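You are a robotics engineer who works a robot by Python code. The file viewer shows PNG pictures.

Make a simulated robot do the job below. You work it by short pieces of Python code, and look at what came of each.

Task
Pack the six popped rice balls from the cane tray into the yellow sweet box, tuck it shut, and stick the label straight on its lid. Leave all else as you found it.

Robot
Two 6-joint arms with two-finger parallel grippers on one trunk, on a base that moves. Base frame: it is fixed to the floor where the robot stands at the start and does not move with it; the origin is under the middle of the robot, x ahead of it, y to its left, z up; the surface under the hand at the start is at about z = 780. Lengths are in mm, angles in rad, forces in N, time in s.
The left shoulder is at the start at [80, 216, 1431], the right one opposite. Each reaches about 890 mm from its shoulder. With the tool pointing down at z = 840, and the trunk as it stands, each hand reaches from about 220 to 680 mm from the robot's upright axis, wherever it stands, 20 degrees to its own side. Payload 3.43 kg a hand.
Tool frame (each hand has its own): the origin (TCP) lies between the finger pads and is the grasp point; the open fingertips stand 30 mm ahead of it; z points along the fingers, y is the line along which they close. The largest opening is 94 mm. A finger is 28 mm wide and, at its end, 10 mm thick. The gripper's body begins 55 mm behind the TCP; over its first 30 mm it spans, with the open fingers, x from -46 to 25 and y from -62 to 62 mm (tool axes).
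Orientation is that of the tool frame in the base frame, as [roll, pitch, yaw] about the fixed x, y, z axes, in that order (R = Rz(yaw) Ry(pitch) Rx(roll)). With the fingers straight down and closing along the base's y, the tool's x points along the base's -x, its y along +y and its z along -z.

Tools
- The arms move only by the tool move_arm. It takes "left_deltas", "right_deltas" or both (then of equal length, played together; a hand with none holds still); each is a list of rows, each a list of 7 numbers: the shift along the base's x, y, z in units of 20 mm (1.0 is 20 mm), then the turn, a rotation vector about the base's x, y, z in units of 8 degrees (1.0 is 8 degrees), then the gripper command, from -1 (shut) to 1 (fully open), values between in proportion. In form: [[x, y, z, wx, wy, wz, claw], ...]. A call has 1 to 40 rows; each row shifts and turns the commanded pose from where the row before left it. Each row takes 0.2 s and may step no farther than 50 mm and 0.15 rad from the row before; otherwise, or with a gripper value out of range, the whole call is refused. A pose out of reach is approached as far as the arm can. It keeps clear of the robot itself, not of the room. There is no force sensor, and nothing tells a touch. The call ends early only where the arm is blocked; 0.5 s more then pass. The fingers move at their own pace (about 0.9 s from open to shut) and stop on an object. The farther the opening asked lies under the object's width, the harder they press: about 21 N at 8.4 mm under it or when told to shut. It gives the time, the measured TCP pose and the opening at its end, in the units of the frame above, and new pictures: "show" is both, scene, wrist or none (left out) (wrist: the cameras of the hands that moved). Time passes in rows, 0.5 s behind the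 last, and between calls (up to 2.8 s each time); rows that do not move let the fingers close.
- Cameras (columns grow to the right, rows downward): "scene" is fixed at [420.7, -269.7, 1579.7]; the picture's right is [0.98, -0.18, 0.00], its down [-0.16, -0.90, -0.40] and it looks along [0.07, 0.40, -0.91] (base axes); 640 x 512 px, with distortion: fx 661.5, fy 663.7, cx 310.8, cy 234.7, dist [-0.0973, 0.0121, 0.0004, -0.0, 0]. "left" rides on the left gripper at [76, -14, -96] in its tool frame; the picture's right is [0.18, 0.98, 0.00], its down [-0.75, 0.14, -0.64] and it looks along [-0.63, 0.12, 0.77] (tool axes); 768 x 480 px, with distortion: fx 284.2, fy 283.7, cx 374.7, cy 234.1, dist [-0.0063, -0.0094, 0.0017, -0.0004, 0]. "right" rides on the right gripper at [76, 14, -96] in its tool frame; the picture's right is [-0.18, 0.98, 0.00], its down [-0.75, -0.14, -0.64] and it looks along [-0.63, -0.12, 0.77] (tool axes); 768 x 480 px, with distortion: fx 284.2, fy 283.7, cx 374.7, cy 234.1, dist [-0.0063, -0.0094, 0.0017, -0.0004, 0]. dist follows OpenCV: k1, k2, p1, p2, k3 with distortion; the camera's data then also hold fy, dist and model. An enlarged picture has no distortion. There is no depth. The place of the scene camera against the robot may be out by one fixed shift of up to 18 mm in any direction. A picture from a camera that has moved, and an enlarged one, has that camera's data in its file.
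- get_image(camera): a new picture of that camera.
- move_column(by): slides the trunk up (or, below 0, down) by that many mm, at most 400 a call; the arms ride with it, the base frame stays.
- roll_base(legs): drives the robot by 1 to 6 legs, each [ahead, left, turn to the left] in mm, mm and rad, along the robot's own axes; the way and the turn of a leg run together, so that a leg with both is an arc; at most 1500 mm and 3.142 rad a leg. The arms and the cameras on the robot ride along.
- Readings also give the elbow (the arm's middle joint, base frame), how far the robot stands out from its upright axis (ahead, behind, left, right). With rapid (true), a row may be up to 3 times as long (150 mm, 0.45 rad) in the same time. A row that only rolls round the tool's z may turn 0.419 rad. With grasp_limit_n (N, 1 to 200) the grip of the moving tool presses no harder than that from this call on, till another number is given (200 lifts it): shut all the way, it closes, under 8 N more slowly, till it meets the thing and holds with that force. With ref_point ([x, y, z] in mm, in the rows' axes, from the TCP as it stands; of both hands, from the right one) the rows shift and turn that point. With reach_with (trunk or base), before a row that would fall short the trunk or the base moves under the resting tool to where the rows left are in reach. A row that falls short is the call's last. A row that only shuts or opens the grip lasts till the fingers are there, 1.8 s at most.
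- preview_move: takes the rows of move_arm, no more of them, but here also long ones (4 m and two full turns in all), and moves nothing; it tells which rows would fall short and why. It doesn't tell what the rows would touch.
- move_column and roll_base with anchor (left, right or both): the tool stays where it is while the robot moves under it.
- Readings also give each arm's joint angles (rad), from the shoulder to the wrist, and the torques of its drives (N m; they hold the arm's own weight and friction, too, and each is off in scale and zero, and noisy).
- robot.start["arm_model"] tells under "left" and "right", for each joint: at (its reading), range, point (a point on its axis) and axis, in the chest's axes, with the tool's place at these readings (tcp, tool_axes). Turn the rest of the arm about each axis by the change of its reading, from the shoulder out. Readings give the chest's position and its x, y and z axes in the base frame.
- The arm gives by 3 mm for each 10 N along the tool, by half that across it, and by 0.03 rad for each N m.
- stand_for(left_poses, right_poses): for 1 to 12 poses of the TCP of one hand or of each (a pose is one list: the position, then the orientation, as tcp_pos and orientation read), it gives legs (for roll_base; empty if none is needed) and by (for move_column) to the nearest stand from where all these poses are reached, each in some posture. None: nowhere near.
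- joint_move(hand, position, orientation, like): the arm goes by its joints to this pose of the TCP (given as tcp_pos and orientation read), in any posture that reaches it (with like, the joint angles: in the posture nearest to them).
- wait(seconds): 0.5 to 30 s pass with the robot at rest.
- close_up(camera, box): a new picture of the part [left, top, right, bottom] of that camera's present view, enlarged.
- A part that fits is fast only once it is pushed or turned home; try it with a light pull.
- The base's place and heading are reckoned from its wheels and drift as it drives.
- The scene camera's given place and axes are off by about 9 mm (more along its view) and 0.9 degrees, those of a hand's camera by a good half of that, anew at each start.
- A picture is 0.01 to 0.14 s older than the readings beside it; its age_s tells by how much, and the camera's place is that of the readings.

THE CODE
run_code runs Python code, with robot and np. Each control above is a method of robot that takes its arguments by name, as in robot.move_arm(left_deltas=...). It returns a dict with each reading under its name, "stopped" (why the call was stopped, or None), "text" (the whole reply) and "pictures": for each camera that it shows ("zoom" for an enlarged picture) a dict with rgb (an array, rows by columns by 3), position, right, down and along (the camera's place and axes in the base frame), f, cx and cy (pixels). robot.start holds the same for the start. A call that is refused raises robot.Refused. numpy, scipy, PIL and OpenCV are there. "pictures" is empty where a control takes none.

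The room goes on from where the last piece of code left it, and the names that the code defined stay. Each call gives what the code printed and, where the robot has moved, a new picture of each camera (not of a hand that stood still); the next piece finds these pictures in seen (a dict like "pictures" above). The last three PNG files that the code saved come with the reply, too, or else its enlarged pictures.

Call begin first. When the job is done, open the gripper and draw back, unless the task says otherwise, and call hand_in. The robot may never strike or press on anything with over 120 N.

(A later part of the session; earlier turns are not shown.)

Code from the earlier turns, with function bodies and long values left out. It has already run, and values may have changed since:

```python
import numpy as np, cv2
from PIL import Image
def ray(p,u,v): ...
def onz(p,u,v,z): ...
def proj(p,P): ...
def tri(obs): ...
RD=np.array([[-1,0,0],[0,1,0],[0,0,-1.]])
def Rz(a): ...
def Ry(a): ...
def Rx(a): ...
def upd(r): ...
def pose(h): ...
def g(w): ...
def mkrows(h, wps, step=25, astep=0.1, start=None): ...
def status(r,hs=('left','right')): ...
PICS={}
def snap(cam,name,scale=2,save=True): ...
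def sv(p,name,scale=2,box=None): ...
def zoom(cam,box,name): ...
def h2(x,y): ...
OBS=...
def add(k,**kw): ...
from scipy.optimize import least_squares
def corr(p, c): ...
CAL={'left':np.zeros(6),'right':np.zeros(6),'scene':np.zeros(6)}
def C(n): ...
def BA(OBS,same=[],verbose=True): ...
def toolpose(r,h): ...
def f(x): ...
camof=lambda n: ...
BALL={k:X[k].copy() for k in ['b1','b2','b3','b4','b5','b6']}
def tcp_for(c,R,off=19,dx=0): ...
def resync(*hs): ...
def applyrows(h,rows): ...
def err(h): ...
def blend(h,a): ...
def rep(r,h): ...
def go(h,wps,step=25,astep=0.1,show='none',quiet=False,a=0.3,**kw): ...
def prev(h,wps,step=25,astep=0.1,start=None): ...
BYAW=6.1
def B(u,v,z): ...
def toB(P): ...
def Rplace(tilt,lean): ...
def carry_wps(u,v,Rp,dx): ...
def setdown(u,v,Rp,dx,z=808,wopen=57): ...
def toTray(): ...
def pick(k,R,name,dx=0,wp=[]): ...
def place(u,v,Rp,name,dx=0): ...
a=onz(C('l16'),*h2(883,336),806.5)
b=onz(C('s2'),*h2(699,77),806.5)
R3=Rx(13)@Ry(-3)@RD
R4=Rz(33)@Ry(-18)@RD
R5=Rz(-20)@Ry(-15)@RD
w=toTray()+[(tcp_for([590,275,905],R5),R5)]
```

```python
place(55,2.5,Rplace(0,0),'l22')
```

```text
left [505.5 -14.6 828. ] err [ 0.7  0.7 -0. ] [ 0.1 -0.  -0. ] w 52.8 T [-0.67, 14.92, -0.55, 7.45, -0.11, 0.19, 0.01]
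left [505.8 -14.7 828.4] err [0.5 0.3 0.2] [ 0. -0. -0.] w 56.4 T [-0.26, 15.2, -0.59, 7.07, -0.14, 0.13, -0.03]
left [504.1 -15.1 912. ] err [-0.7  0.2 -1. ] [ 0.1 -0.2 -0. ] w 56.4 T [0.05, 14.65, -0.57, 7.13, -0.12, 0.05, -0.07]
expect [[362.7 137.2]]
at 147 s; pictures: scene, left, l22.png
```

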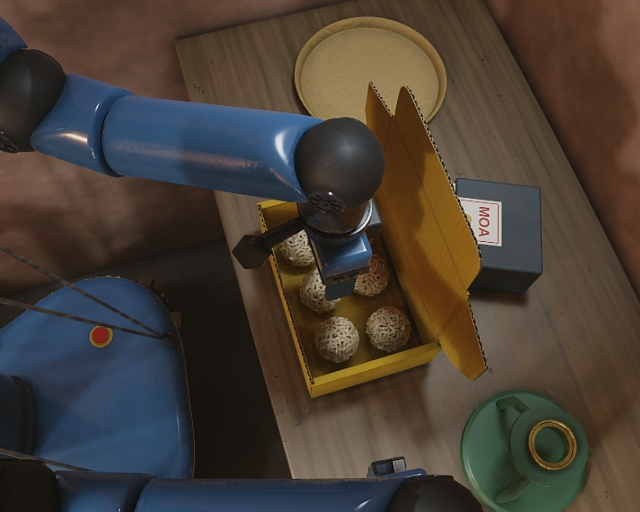

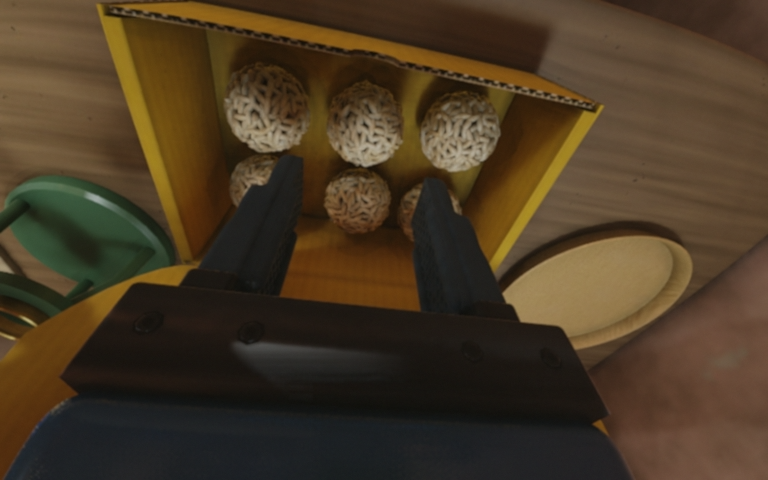

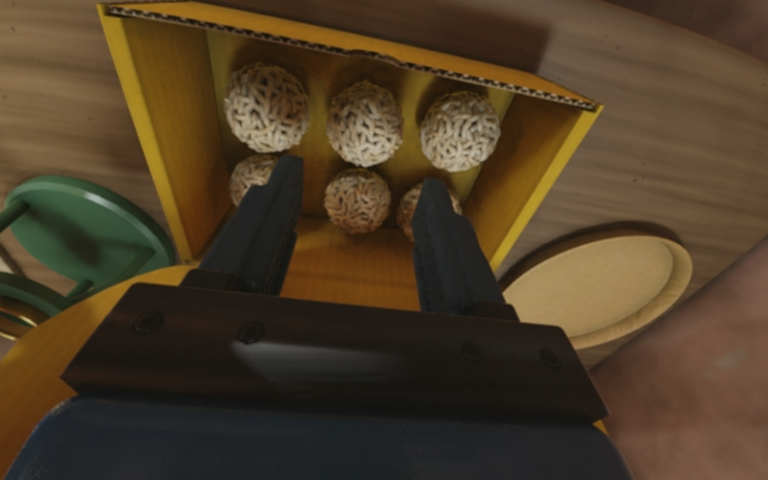

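```python
print([toB(onz(C('l22'),u,v,807.5)) for u,v in [(267,108),(365,123),(460,131)]])
go('left',[([440,60,950],Ry(-20)@RD,1)],quiet=True)
r=upd(robot.move_column(by=100)); resync(); print(r['chest position'])
go('left',[([400,130,1100],Rz(-25)@Ry(-30)@RD,1)])
go('right',[([420,-230,1100],Rz(35)@Ry(-30)@RD,1)])
snap('left','l23'); snap('right','r2'); 
zoom('scene',[340,70,500,230],'z2');
```

```text
[array([ 46.7, -62.1, 807.5]), array([ 45.2,   2.5, 807.5]), array([ 38.9,  68. , 807.5])]
[0.0, -0.5, 1490.8]
left [ 399.   129.6 1101.1] err [-1.  -0.4  1.1] [-0.3 -0.2 -0.1] w 93.9 T [-0.48, 4.16, -0.63, 7.3, -0.09, 0.65, 0.05]
right [ 418.4 -228.8 1101.8] err [-1.6  1.2  1.8] [-0.2 -0.1 -0.1] w 94.1 T [-0.75, 6.24, 0.05, 6.01, 0.31, 0.45, 0.16]
at 154 s; pictures: scene, right, left, l23.png, r2.png, z2.png
```

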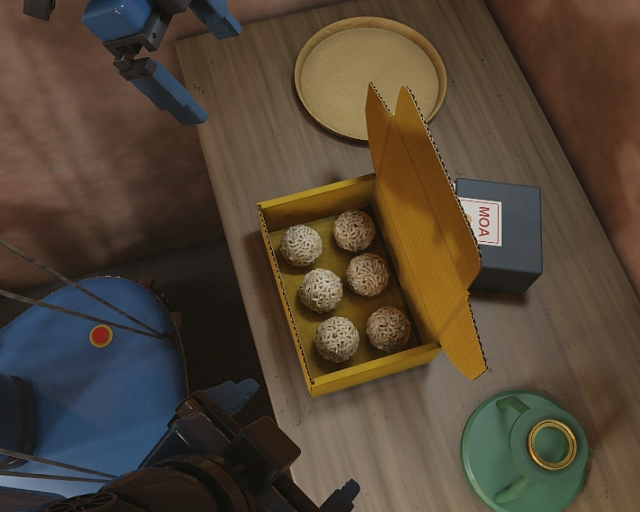

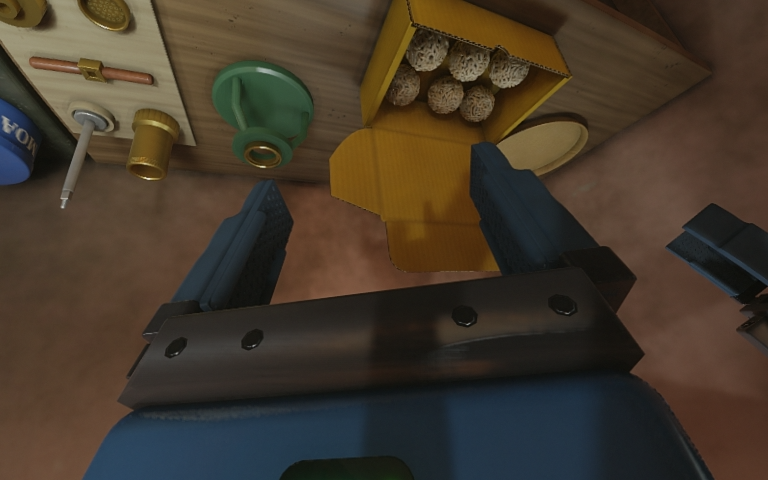

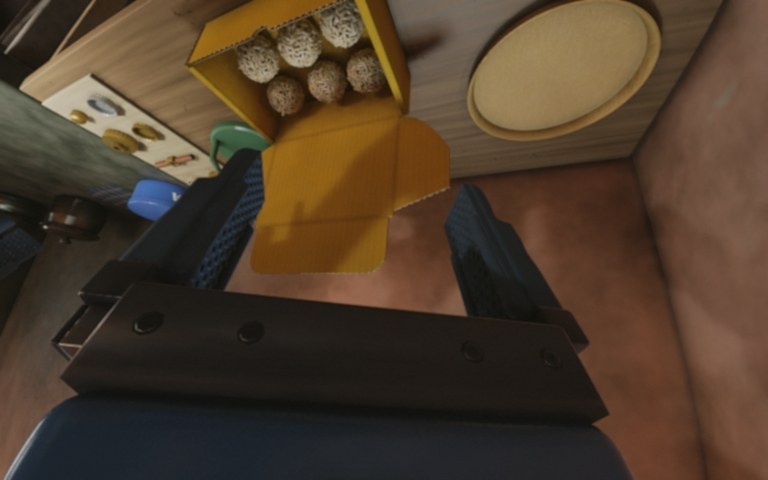

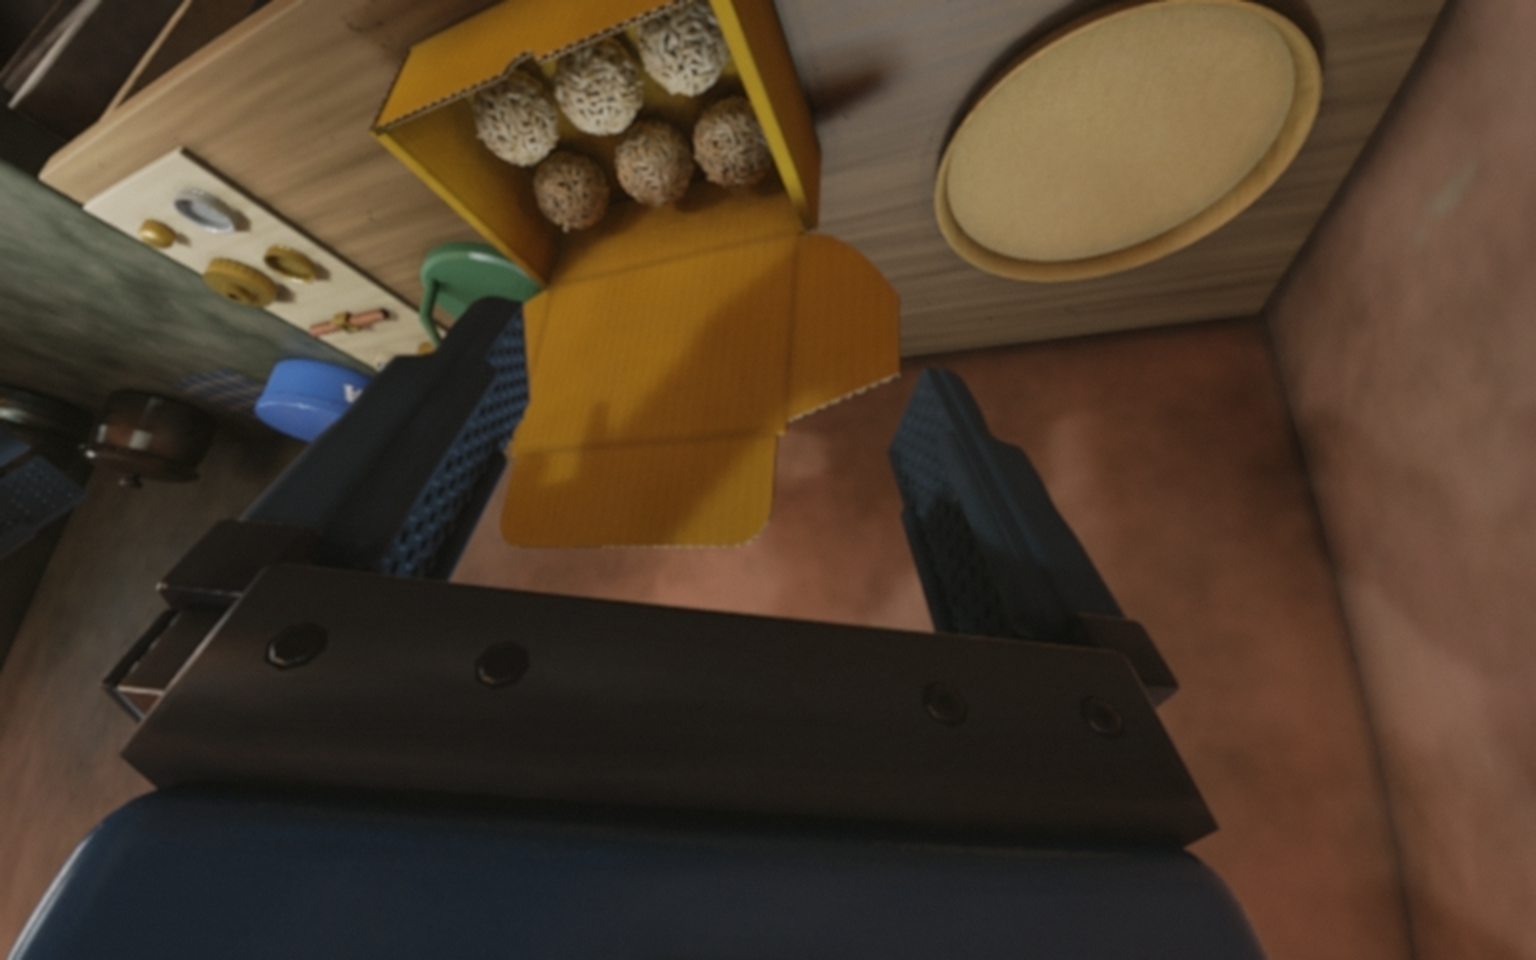

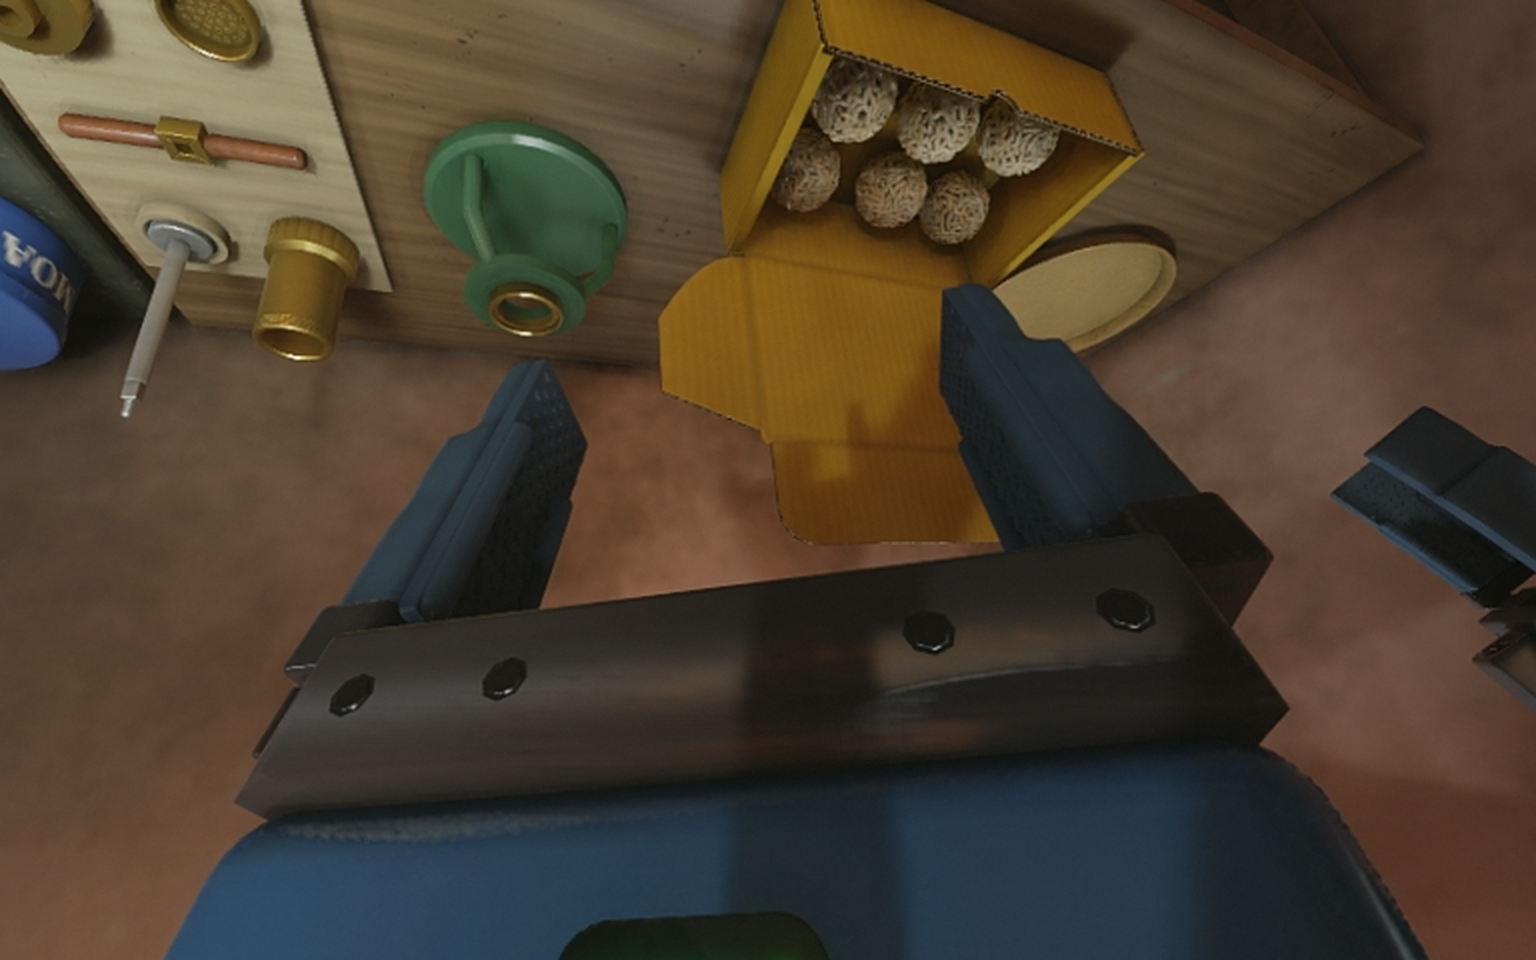

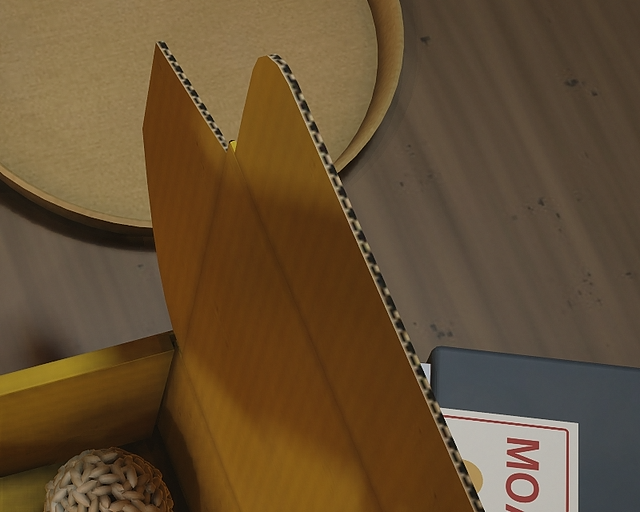

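```python
add('FR',l23=(371,131),r2=(823,46),l22=(194,8),l18=(494,68)); add('FL',r2=(1144,153),l22=(1208,212),l18=(1486,330),l20=(994,182)); add('FRb',l23=(413,47)); add('FLb',r2=(1104,72)); add('TC',r2=(1424,146),l20=(1504,152))
add('LFtip',l23=(899,376),l1=(557,556))
add('LFmid',l23=(900,300),l1=(585,474),l2=(804,512),s0=(731,217))
add('RFtip',r2=(662,391),s0=(974,737),l2=(80,560),l11=(110,695),l10=(71,746))
add('RFmid',r2=(659,320),s0=(948,760),l11=(265,519),l10=(238,550))
add('LidL',l23=(785,432),s0=(788,231))
add('LidR',r2=(767,441),s0=(936,588))
add('BR',r2=(727,252),s0=(880,686))
add('BRb',r2=(721,180),s0=(866,718))
add('mat',r2=(391,292),l23=(0,0)); del OBS['mat']
add('matF',l23=(182,148),r0=(485,179),r1=(534,143),l3=(32,96))
add('TC2',l23=(39,178),r0=(71,242),r1=(188,197))
add('lant',r2=(526,314),s0=(1104,890),l11=(232,462),l10=(215,478))
FING={'left':(PICS['l0'],toolpose(robot.start,'left'),[((523,302),(13.3,-47.5,30)),((528,400),(-13.3,-47.5,30)),((925,369),(13.3,47.5,30)),((890,455),(-13.3,47.5,30))]),
      'right':(PICS['r0'],toolpose(robot.start,'right'),[((549,362),(13.3,-47.5,30)),((587,445),(-13.3,-47.5,30)),((943,290),(13.3,47.5,30)),((939,388),(-13.3,47.5,30))])}
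def BA(OBS,same=[],verbose=True):
    ks=[k for k in OBS if len(OBS[k])>1]
    X0=np.array([tri([(C(n),*uv) for n,uv in OBS[k].items()])[0] for k in ks])
    cams=['left','right','scene']
    sig={'left':[4,4,4,.006,.006,.006],'right':[4,4,4,.006,.006,.006],'scene':[12,12,15,.01,.01,.01]}
    def f(x,det=False):
        cal={c:x[6*i:6*i+6]*np.array(sig[c]) for i,c in enumerate(cams)}
        X=x[18:].reshape(-1,3); res=[x[:18]]; cache={}; D={}
        for i,k in enumerate(ks):
            for n,uv in OBS[k].items():
                if n not in cache: cache[n]=corr(PICS[n],cal[camof(n)])
                e=proj(cache[n],X[i])[0]-uv; D[k,n]=e
                res.append(e/ (0.8*max(1,PICS[n]['f']/(661.5 if camof(n)=='scene' else 284.2))))
        for grp in same:
            z=np.array([X[ks.index(k),2] for k in grp if k in ks]); res.append((z-z.mean())/1.0)
        for h,(P,(p,R),L) in FING.items():
            q=corr(P,cal[h])
            for uv,t in L:
                e=proj(q,p+R@np.array(t))[0]-h2(*uv); D[h,uv]=e; res.append(e/1.0)
        if det: return cal,dict(zip(ks,X)),D
        return np.concatenate(res)
    x0=np.concatenate([np.concatenate([CAL[c]/np.array(sig[c]) for c in cams]),X0.ravel()])
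    s=least_squares(f,x0,loss='soft_l1',x_scale=1.0,max_nfev=25)
    cal,X,D=f(s.x,True)
    if verbose:
        for c in cams: print(c,cal[c][:3],np.degrees(cal[c][3:]).round(2).tolist())
        for k in ks: print(k,X[k],'B',toB(X[k]),{n:round(float(np.linalg.norm(D[k,n])),1) for n in OBS[k]})
        print([(k[0],v) for k,v in D.items() if k[0] in ('left','right')])
    return cal,X
SAME=[['TC','FLb','FRb','sp1','sp2','TC2','BRb'],['FL','FR','BL','BRi','BR'],['b1','b2','b3','b4','b5','b6'],['dBL','dBR','labTL']]
cal,X=BA(OBS,SAME)
```

```text
left [ 6.8 -1.3  5.1] [0.04, 0.1, 0.4]
right [1.2 4.7 5.1] [0.38, 0.15, 0.28]
scene [  6.6  -1.3 -10.6] [-0.3, 0.71, 0.18]
TC [353.1 431.1 777.1] B [-48.4 462.5 777.1] {'l0': 0.5, 'l1': 0.4, 'l2': 1.5, 'l3': 0.9, 's0': 1.2, 'r2': 0.5, 'l20': 1.4}
FL [436.   92.3 856.1] B [ -2.  116.7 856.1] {'l0': 0.7, 'l1': 2.3, 'l2': 1.8, 'l3': 0.4, 's0': 0.6, 'l4': 0.2, 'l5': 1.7, 'r2': 0.4, 'l22': 1.0, 'l18': 1.1, 'l20': 1.2}
FLb [436.5  89.4 779.4] B [ -1.8 113.8 779.4] {'l0': 0.6, 'l1': 0.2, 'l2': 1.9, 'l3': 0.5, 'l4': 2.5, 'l5': 0.4, 'r2': 0.6}
FR [ 460.8 -139.8  856.7] B [  -2.  -116.7  856.7] {'l2': 1.5, 'l3': 1.1, 's0': 2.1, 'l4': 2.0, 'l23': 1.0, 'r2': 1.4, 'l22': 2.2, 'l18': 1.7}
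FRb [ 461.9 -139.2  778.6] B [  -0.9 -116.2  778.6] {'l2': 3.0, 'l3': 1.0, 's0': 0.6, 'l23': 0.9}
BL [588.9 107.9 856.5] B [151.7 116.  856.5] {'l2': 0.2, 'l3': 2.1, 's0': 0.8}
BRi [ 611.8 -118.7  856.9] B [ 150.4 -111.7  856.9] {'l1': 0.3, 'l2': 0.7, 'l3': 0.8}
fBR [ 607.1 -114.1  787.3] B [ 146.2 -106.6  787.3] {'l0': 0.3, 'l1': 1.3, 'l2': 1.4, 'l3': 0.8}
fBL [586.5  96.7 786. ] B [148.1 105.1 786. ] {'l3': 0.9, 's0': 0.5, 'r1': 0.6}
LFtip [585.5 161.3 973.8] B [154.  169.5 973.8] {'l1': 1.8, 'l2': 0.3, 's0': 0.5, 'l4': 0.1, 'l23': 1.1}
sp1 [406.  379.3 777.7] B [ -1.3 405.4 777.7] {'l0': 0.8, 'l1': 0.7, 'l2': 1.4, 'l3': 0.2}
b1 [570.7 270.8 805.2] B [150.9 280.  805.2] {'l0': 1.5, 'l1': 0.8, 'l3': 0.1, 's0': 0.4, 'l4': 0.1, 'l5': 1.4}
b2 [575.8 337.5 804.8] B [163.1 345.7 804.8] {'l1': 0.6, 'l2': 2.1, 'l3': 1.2, 's0': 0.6, 'l4': 0.4}
b3 [639.8 368.2 804.8] B [230.  369.4 804.8] {'l3': 0.2, 's0': 0.2, 'l4': 0.2}
b4 [695.3 328.7 805. ] B [280.9 324.3 805. ] {'l0': 1.3, 'l1': 0.5, 's0': 0.3, 'l5': 0.9}
b5 [689.6 259.7 805.1] B [268.  256.3 805.1] {'l0': 1.4, 'l1': 0.4, 'l2': 1.8, 's0': 1.0, 'l4': 0.4, 'l5': 1.0}
b6 [626.9 230.8 805.1] B [202.6 234.2 805.1] {'l0': 1.4, 'l1': 0.1, 'l2': 1.1, 'l4': 0.6, 'l5': 1.1}
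sp2 [483.6 234.7 777.5] B [ 60.4 253.3 777.5] {'l0': 0.9, 'l1': 0.5, 'l2': 1.4, 'l4': 0.5}
dBL [693.7  84.2 850.6] B [253.4  81.4 850.6] {'l5': 0.4, 's0': 0.4}
dBR [795.   53.3 850.6] B [350.8  39.8 850.6] {'l5': 0.9, 's0': 0.4}
labTL [738.4  40.7 852.2] B [293.2  33.3 852.2] {'l5': 0.9, 's0': 0.7}
LFmid [583.9 162.2 921.7] B [152.4 170.6 921.7] {'l23': 2.2, 'l1': 1.1, 'l2': 0.6, 's0': 0.4}
RFtip [ 620.  -177.4  975. ] B [ 152.3 -170.9  975. ] {'r2': 0.4, 's0': 0.7, 'l2': 0.5, 'l11': 1.4, 'l10': 0.6}
RFmid [ 620.4 -177.4  921.2] B [ 152.7 -171.   921.2] {'r2': 0.7, 's0': 0.5, 'l11': 1.3, 'l10': 1.2}
LidL [ 592.2   95.1 1003.8] B [ 153.6  103.  1003.8] {'l23': 0.6, 's0': 0.5}
LidR [ 613.1 -110.5 1005.5] B [ 152.5 -103.7 1005.5] {'r2': 0.4, 's0': 0.3}
BR [ 612.8 -120.7  856.1] B [ 151.2 -113.8  856.1] {'r2': 3.0, 's0': 1.1}
BRb [ 618.9 -121.1  778. ] B [ 157.2 -114.9  778. ] {'r2': 0.1, 's0': 0.1}
matF [ 476.6 -397.2  781.7] B [ -13.7 -374.2  781.7] {'l23': 0.9, 'r0': 0.5, 'r1': 0.7, 'l3': 1.0}
TC2 [ 462.1 -588.6  778.3] B [ -48.4 -563.1  778.3] {'l23': 0.3, 'r0': 1.5, 'r1': 1.5}
lant [ 695.8 -253.9  880.6] B [ 219.6 -255.   880.6] {'r2': 1.2, 's0': 0.2, 'l11': 0.6, 'l10': 0.3}
[('left', array([ 0. , -0.6])), ('left', array([ 1.3, -0.7])), ('left', array([-1.3, -1.8])), ('left', array([-1.6, -2.8])), ('right', array([-0.5, -0.8])), ('right', array([0.1, 0. ])), ('right', array([-0.2,  0.4])), ('right', array([0.6, 0.8]))]
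at 154 s; pictures: none, as the robot has not moved
```

```python
CAL.update(cal); BO=np.array([448.4,-23.75,0.])
def ortho(n,O,e1,e2,r1,r2,sc=3,name='o',grid=20):
    a=np.arange(r1[0],r1[1],np.sign(r1[1]-r1[0])/sc); b=np.arange(r2[0],r2[1],np.sign(r2[1]-r2[0])/sc)
    A,Bb=np.meshgrid(a,b); P=np.array(O)+A.reshape(-1,1)*np.array(e1)+Bb.reshape(-1,1)*np.array(e2)
    uv=proj(C(n),P).reshape(*A.shape,2).astype(np.float32)
    im=cv2.remap(PICS[n]['rgb'],uv[...,0],uv[...,1],cv2.INTER_CUBIC).copy()
    if grid:
        for x in range(int(min(r1))//grid*grid,int(max(r1))+1,grid):
            i=int(round(abs(x-r1[0])*sc))
            if min(r1)<=x<=max(r1) and i<im.shape[1]:
                im[::4,i]=(255,255,255); cv2.putText(im,str(x),(i+1,10),0,0.35,(255,255,255))
        for y in range(int(min(r2))//grid*grid,int(max(r2))+1,grid):
            i=int(round(abs(y-r2[0])*sc))
            if min(r2)<=y<=max(r2) and i<im.shape[0]:
                im[i,::4]=(255,255,255); cv2.putText(im,str(y),(0,i-1),0,0.35,(255,255,255))
    Image.fromarray(im).save(name+'.png'); return im
U=Rz(BYAW)@[1,0,0];V=Rz(BYAW)@[0,1,0];Z=np.array([0,0,1.])
ortho('r2',B(154,0,0),V,Z,(200,-200),(1090,830),name='o1');
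ortho('l23',B(154,0,0),V,Z,(200,-200),(1090,830),name='o2');
ortho('l22',B(0,0,856),V,U,(130,-130),(170,-20),name='o3',sc=4);
```

```text
at 154 s; pictures: o1.png, o2.png, o3.png
```

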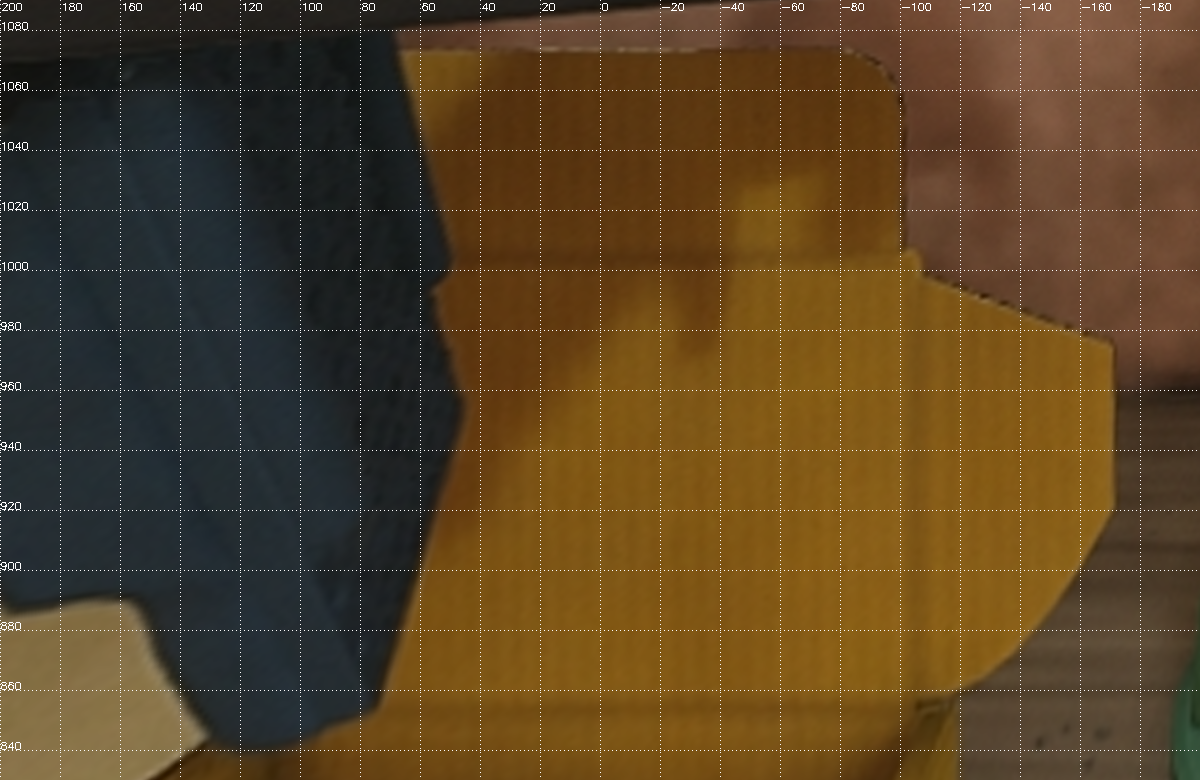

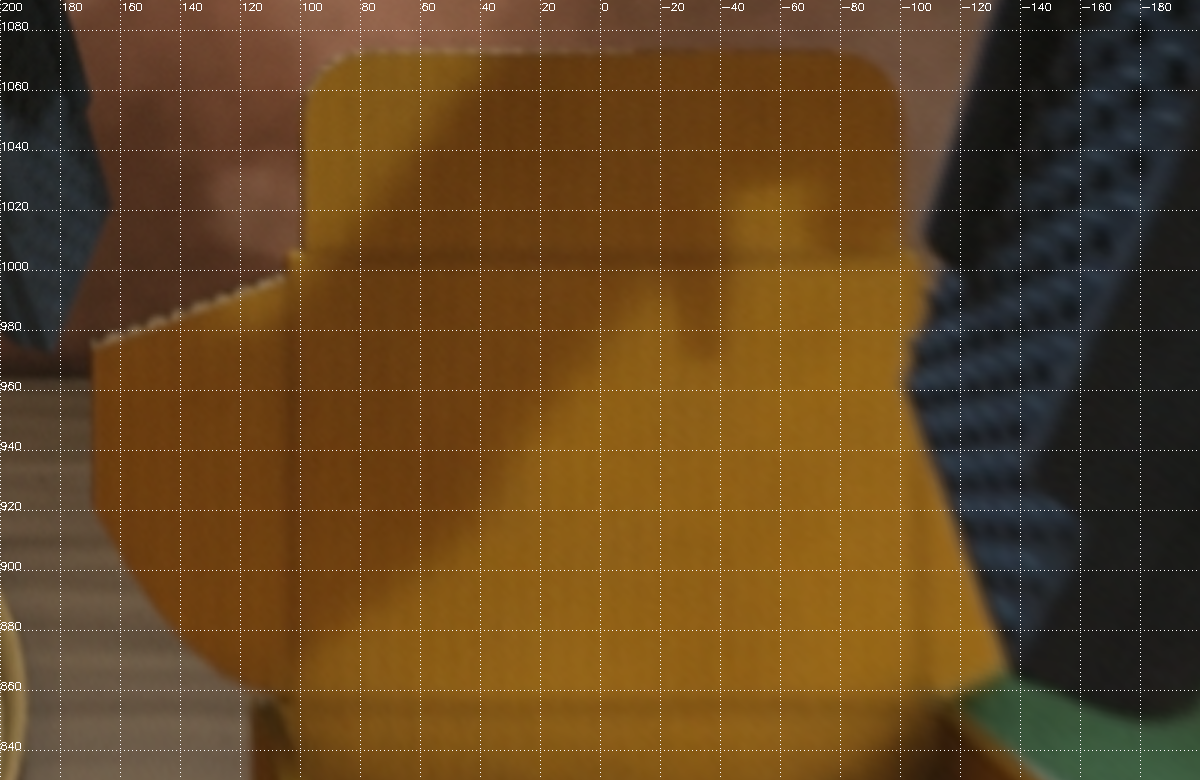

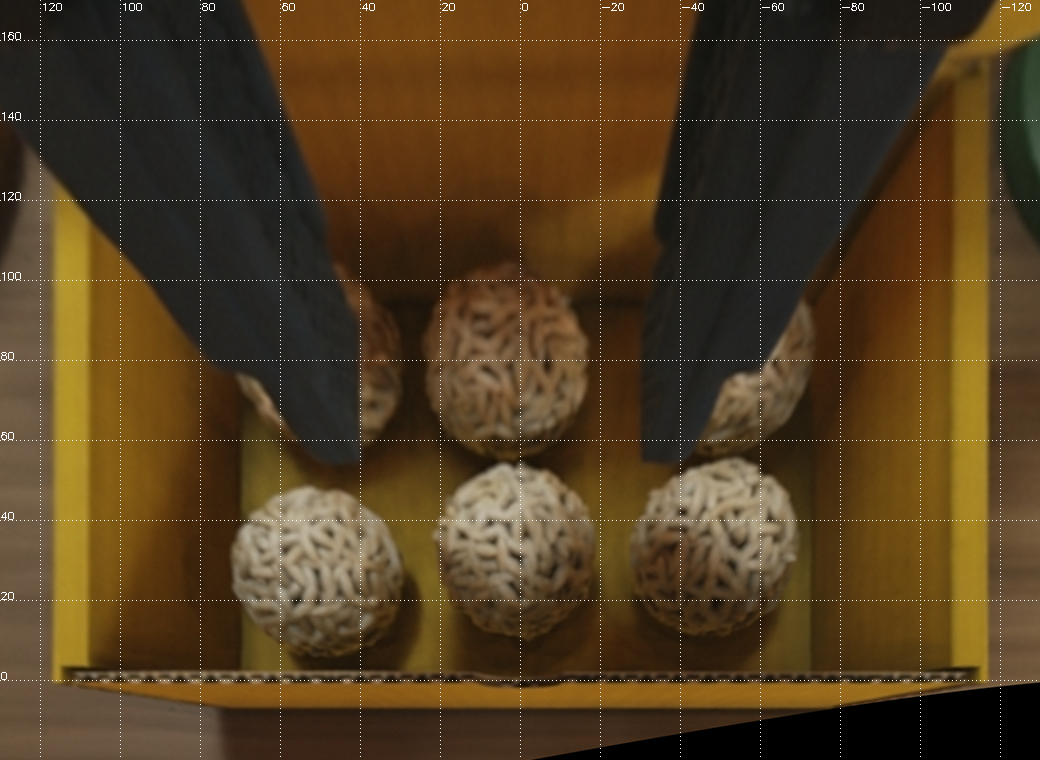

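```python
BOX=dict(hu=153.5,hz=854.5,hv=104.5,L=149.5)
def lidf(th):
    U=Rz(BYAW)@[1,0,0];t=np.radians(th)
    return -np.cos(t)*U+np.sin(t)*Z, -np.sin(t)*U-np.cos(t)*Z
def sidepose(sg,th,ph,al=20,s=106,d=34,back=0):
    V=Rz(BYAW)@[0,1,0]
    sh,n=lidf(th); f=np.radians(ph); a=np.radians(al)
    dh=sg*np.cos(f)*V+np.sin(f)*n
    z=-np.cos(a)*sh-np.sin(a)*dh; x=np.cos(a)*dh-np.sin(a)*sh; y=np.cross(z,x)
    tip=B(BOX['hu'],sg*BOX['hv'],BOX['hz'])+s*sh+d*dh
    return tip-(30+back)*z,np.stack([x,y,z],1)
p0,R0_=sidepose(1,90,0,back=55)
w=[([470,220,1090],Rz(-60)@Ry(-20)@RD,g(30)),(p0,R0_,g(30))]
prev('left',w+[sidepose(1,90,0)]+[sidepose(1,90,ph) for ph in range(10,131,10)]+[sidepose(1,th,95) for th in (80,70,60,50,45)],step=50,astep=.3)
go('left',w)
go('left',[sidepose(1,90,0,back=30)+(g(30),)],step=12)
snap('left','l24')
```

```text
every row is in reach
left [ 585.4  159.1 1039.9] err [ 2.2 -0.1 -0.5] [ 0.1  0.1 -0.3] w 56.9 T [0.05, 15.6, -0.41, 7.49, 0.3, 0.29, -0.04]
left [ 583.7  151.7 1015. ] err [-0.4  1.  -1.9] [-0.1  0.3 -0.2] w 39.1 T [-0.57, 15.39, -0.54, 7.27, 0.23, 0.28, 0.03]
at 158 s; pictures: scene, left, l24.png
```

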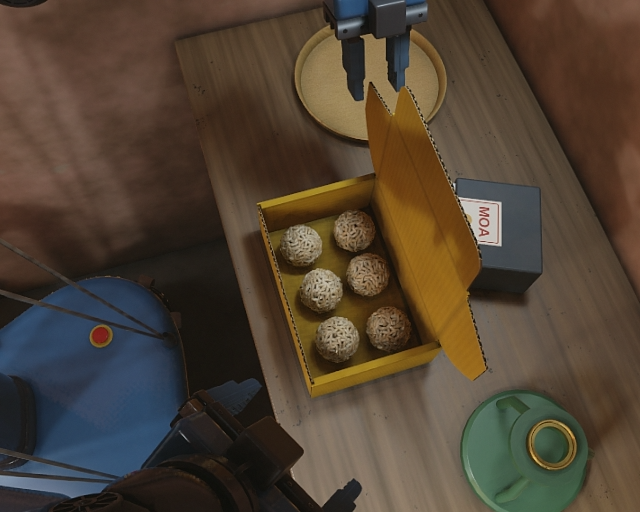

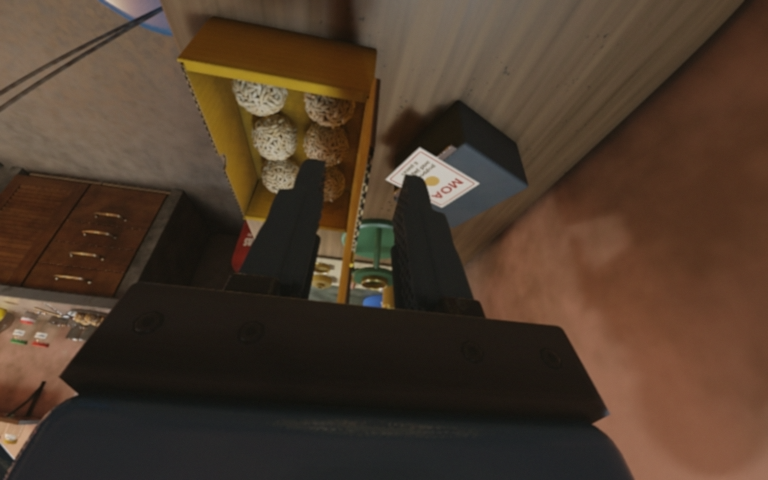

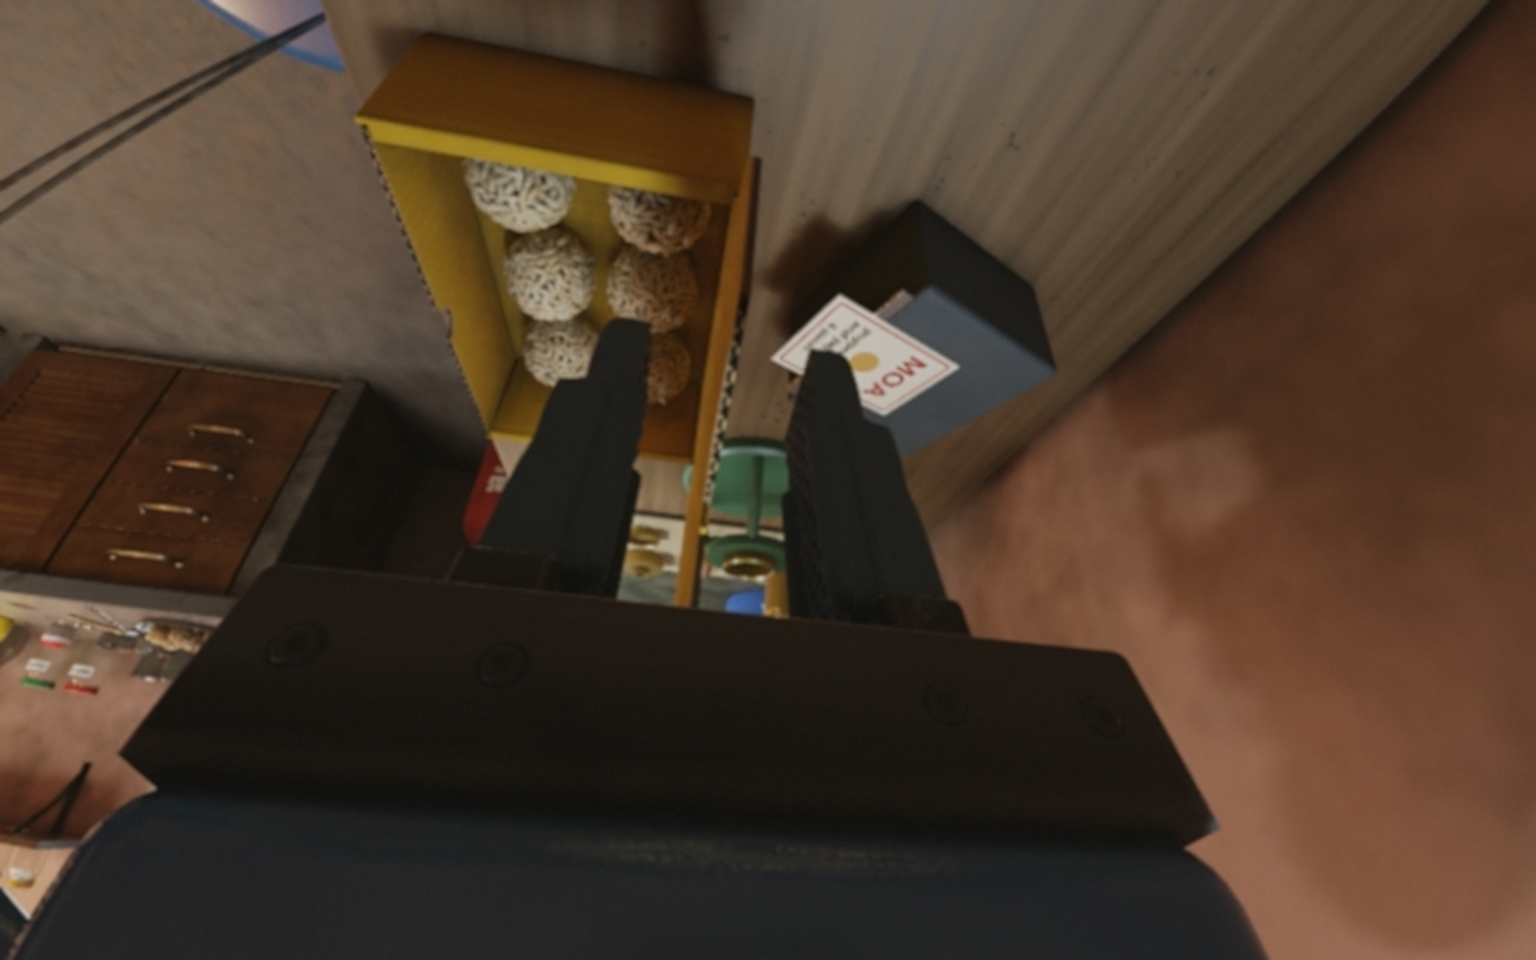

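```python
go('left',[sidepose(1,90,0)+(g(24),)],step=8,grasp_limit_n=10)
go('left',[(None,None,-1,1)],quiet=True)
go('left',[(None,None,-1,2)],a=0)
go('left',[sidepose(1,90,ph)+(-1,) for ph in range(5,51,5)],a=0)
snap('left','l25',scale=1); zoom('scene',[240,60,500,400],'z3');
```

```text
left [584.9 141.7 989.3] err [-0.3  1.2  0.6] [-0.1  0.  -0.3] w 24.1 T [-0.43, 15.39, -0.5, 7.74, 0.24, 0.29, 0.01]
left [585.3 141.3 989.5] err [0.1 0.3 0.4] [0.1 0.  0.1] w 2.4 T [-0.99, 14.87, -0.47, 6.8, 0.43, 0.1, -0.01]
left [552.5 121.3 988.4] err [-0.7  0.1 -0.3] [-0.2  0.3 -0.1] w 2.8 T [-0.35, 12.34, -0.35, 6.97, -0.1, 0.51, 0.15]
at 165 s; pictures: scene, left, l25.png, z3.png
```

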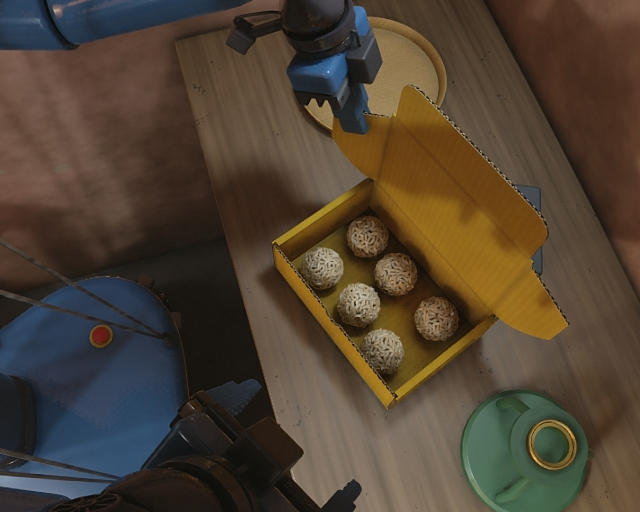

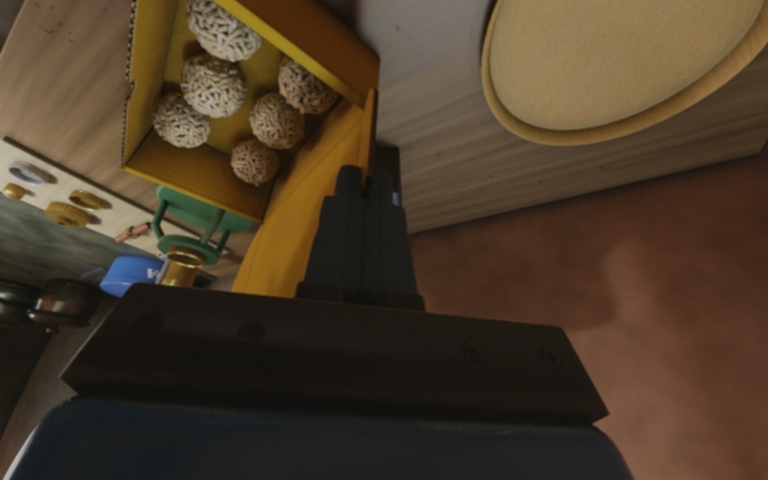

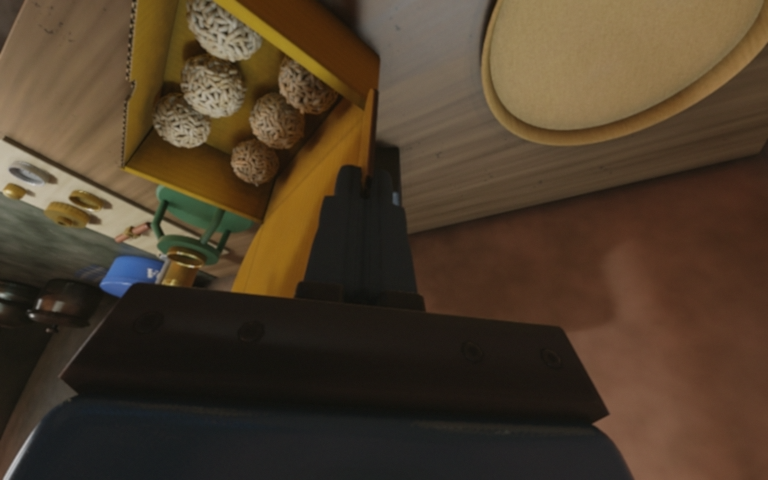

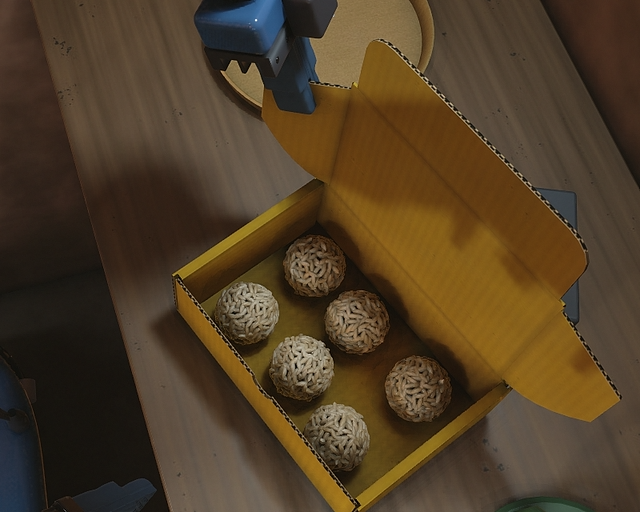

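```python
def fitbox(obs,z=856.3):
    # obs: list of (pic,u,v,(bu,bv[,z]))
    def f(x):
        return np.concatenate([onz(C(n),u,v,b[2] if len(b)>2 else z)[:2]-(x[:2]+Rz(x[2])[:2,:2]@np.array(b[:2],float)) for n,u,v,b in obs])
    s=least_squares(f,[BO[0],BO[1],BYAW]); print('box',s.x,'res',np.array(s.fun)); return s.x
FLc=(0,117);FRc=(0,-117);BRc=(154,-117);BLc=(154,117)
x=fitbox([('z3',172,275,FLc),('z3',359,511,FRc),('z3',508,387,BRc),('z3',318,180,BLc)])
go('left',[sidepose(1,90,ph)+(-1,) for ph in range(45,24,-5)],a=0)
go('left',[(None,None,g(36),1)],quiet=True); go('left',[(None,None,g(36),3)])
snap('left','l26'); zoom('scene',[250,60,590,420],'z4');
```

```text
box [496.5 -69.1  26.6] res [ 1.4  1.6  0.7  0.5 -1.3  1.9 -0.9 -4. ]
left [569.3 133.7 989.6] err [ 2.2 -0.7  0.9] [-0.2  0.4 -0.1] w 2.5 T [0.21, 12.78, -0.62, 7.26, -0.2, 0.31, 0.0]
left [569.2 133.7 989.8] err [ 1.5 -0.4  0.8] [ 0.1  0.  -0. ] w 36.5 T [-0.35, 13.54, -0.48, 7.34, 0.18, 0.38, -0.03]
at 168 s; pictures: scene, left, l26.png, z4.png
```

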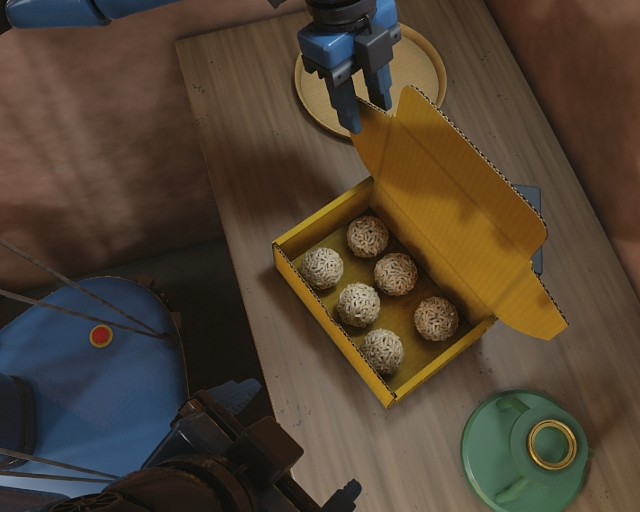

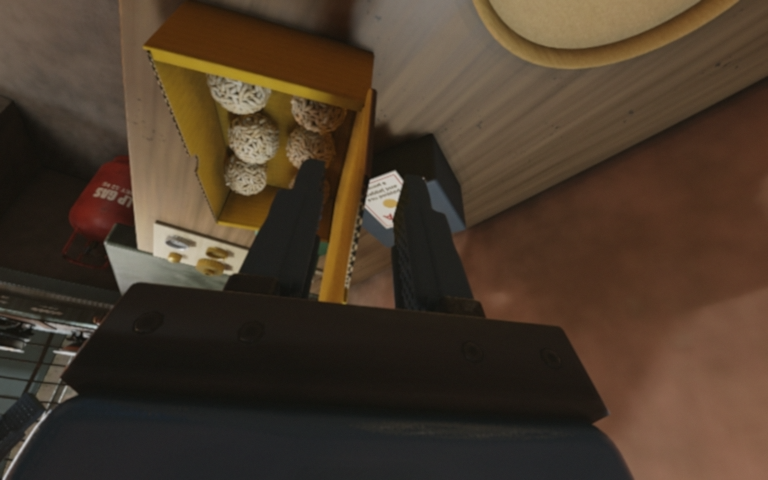

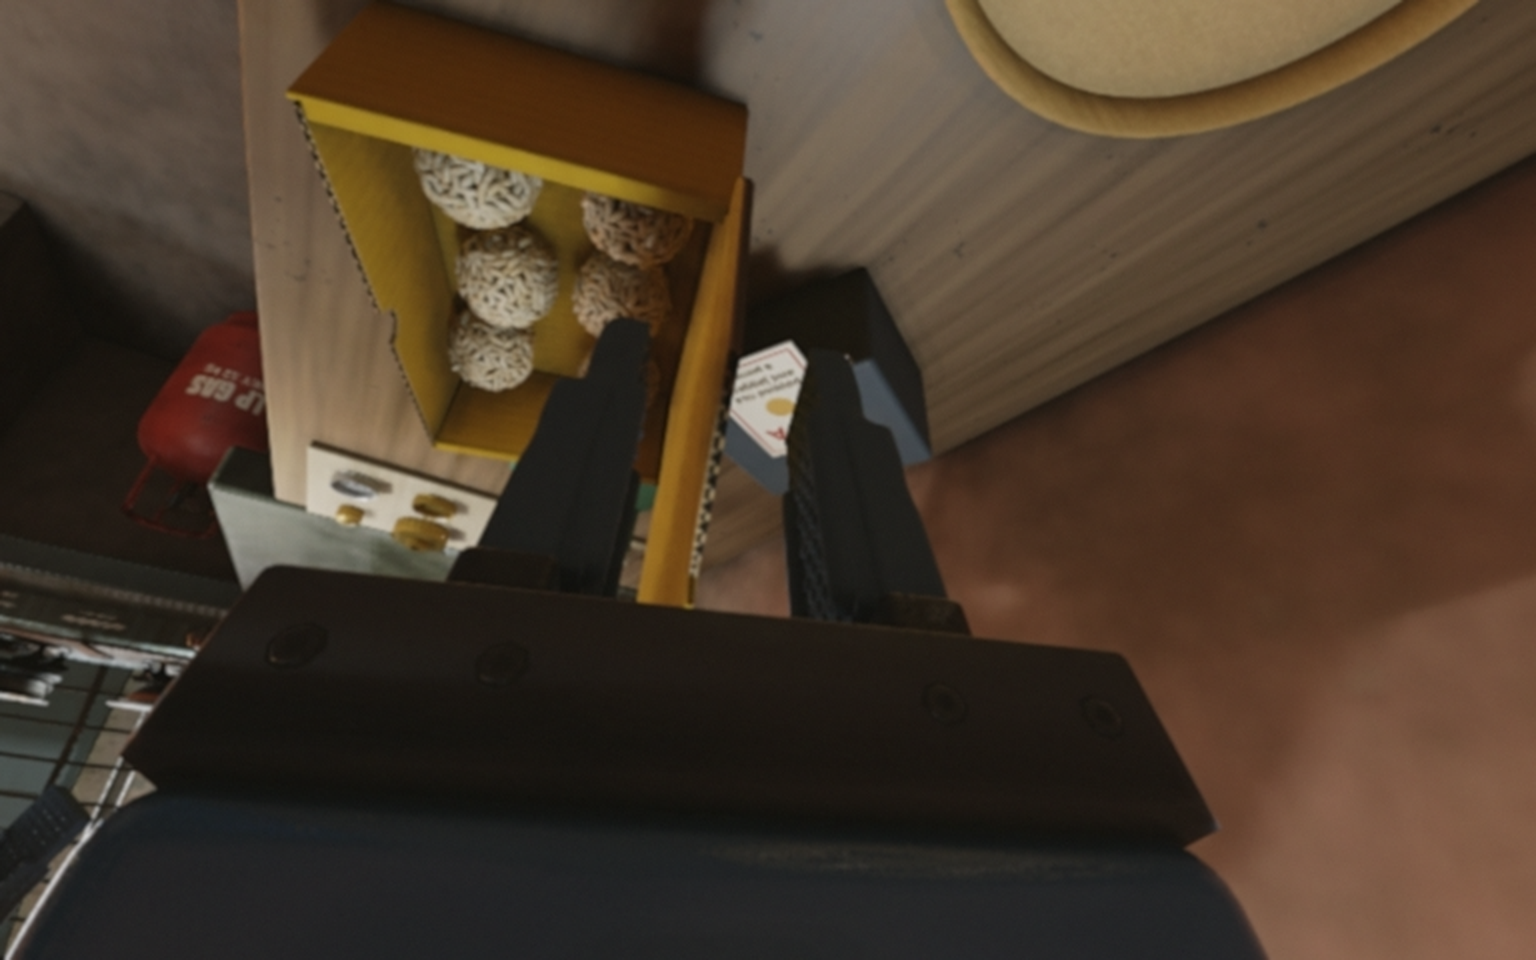

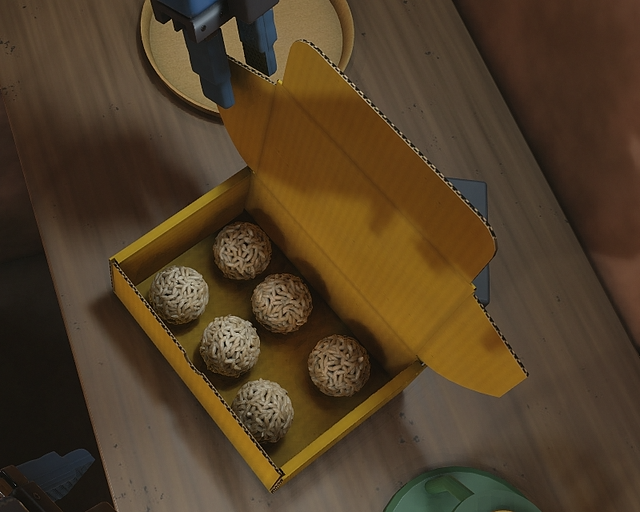

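```python
x=fitbox([('z4',110,259,FLc),('z4',283,479,FRc),('z4',427,364,BRc),('z4',249,167,BLc)])
go('left',[sidepose(1,90,25,back=55)+(g(36),)],step=15)
go('left',[([500,200,1070],Rz(-40)@Ry(-20)@RD)],quiet=True)
HOME=(448.4,-23.75,6.1)
def setbox(x):
    global BO,BYAW,U,V
    BO=np.array([x[0],x[1],0.]);BYAW=float(x[2]);U=Rz(BYAW)@[1,0,0];V=Rz(BYAW)@[0,1,0]
setbox(x)
def wallpose(u=60,up=0):
    R=Rz(BYAW)@Ry(-10)@RD
    return B(u,-112.5,841+up)-30*R[:,2],R
go('right',[([500,-190,1030],Rz(BYAW)@Ry(-20)@RD,g(34)),wallpose(up=60),wallpose(up=25)],grasp_limit_n=15)
snap('right','r3')
```

```text
box [498.2 -67.8  26.2] res [-0.1  0.1 -0.7  0.4  0.5  1.2  0.3 -1.7]
left [ 555.4  151.6 1040.3] err [-1.9  1.1 -0.1] [ 0.  -0.1  0.1] w 36.5 T [-0.22, 14.02, -0.52, 6.89, 0.17, 0.33, -0.05]
right [ 594.8 -144.   896.9] err [-2.2  0.6  1.4] [-0.1 -0.1  0.1] w 33.9 T [-0.57, 16.09, 0.13, 6.82, -0.1, 0.29, 0.18]
at 173 s; pictures: scene, right, left, r3.png
```

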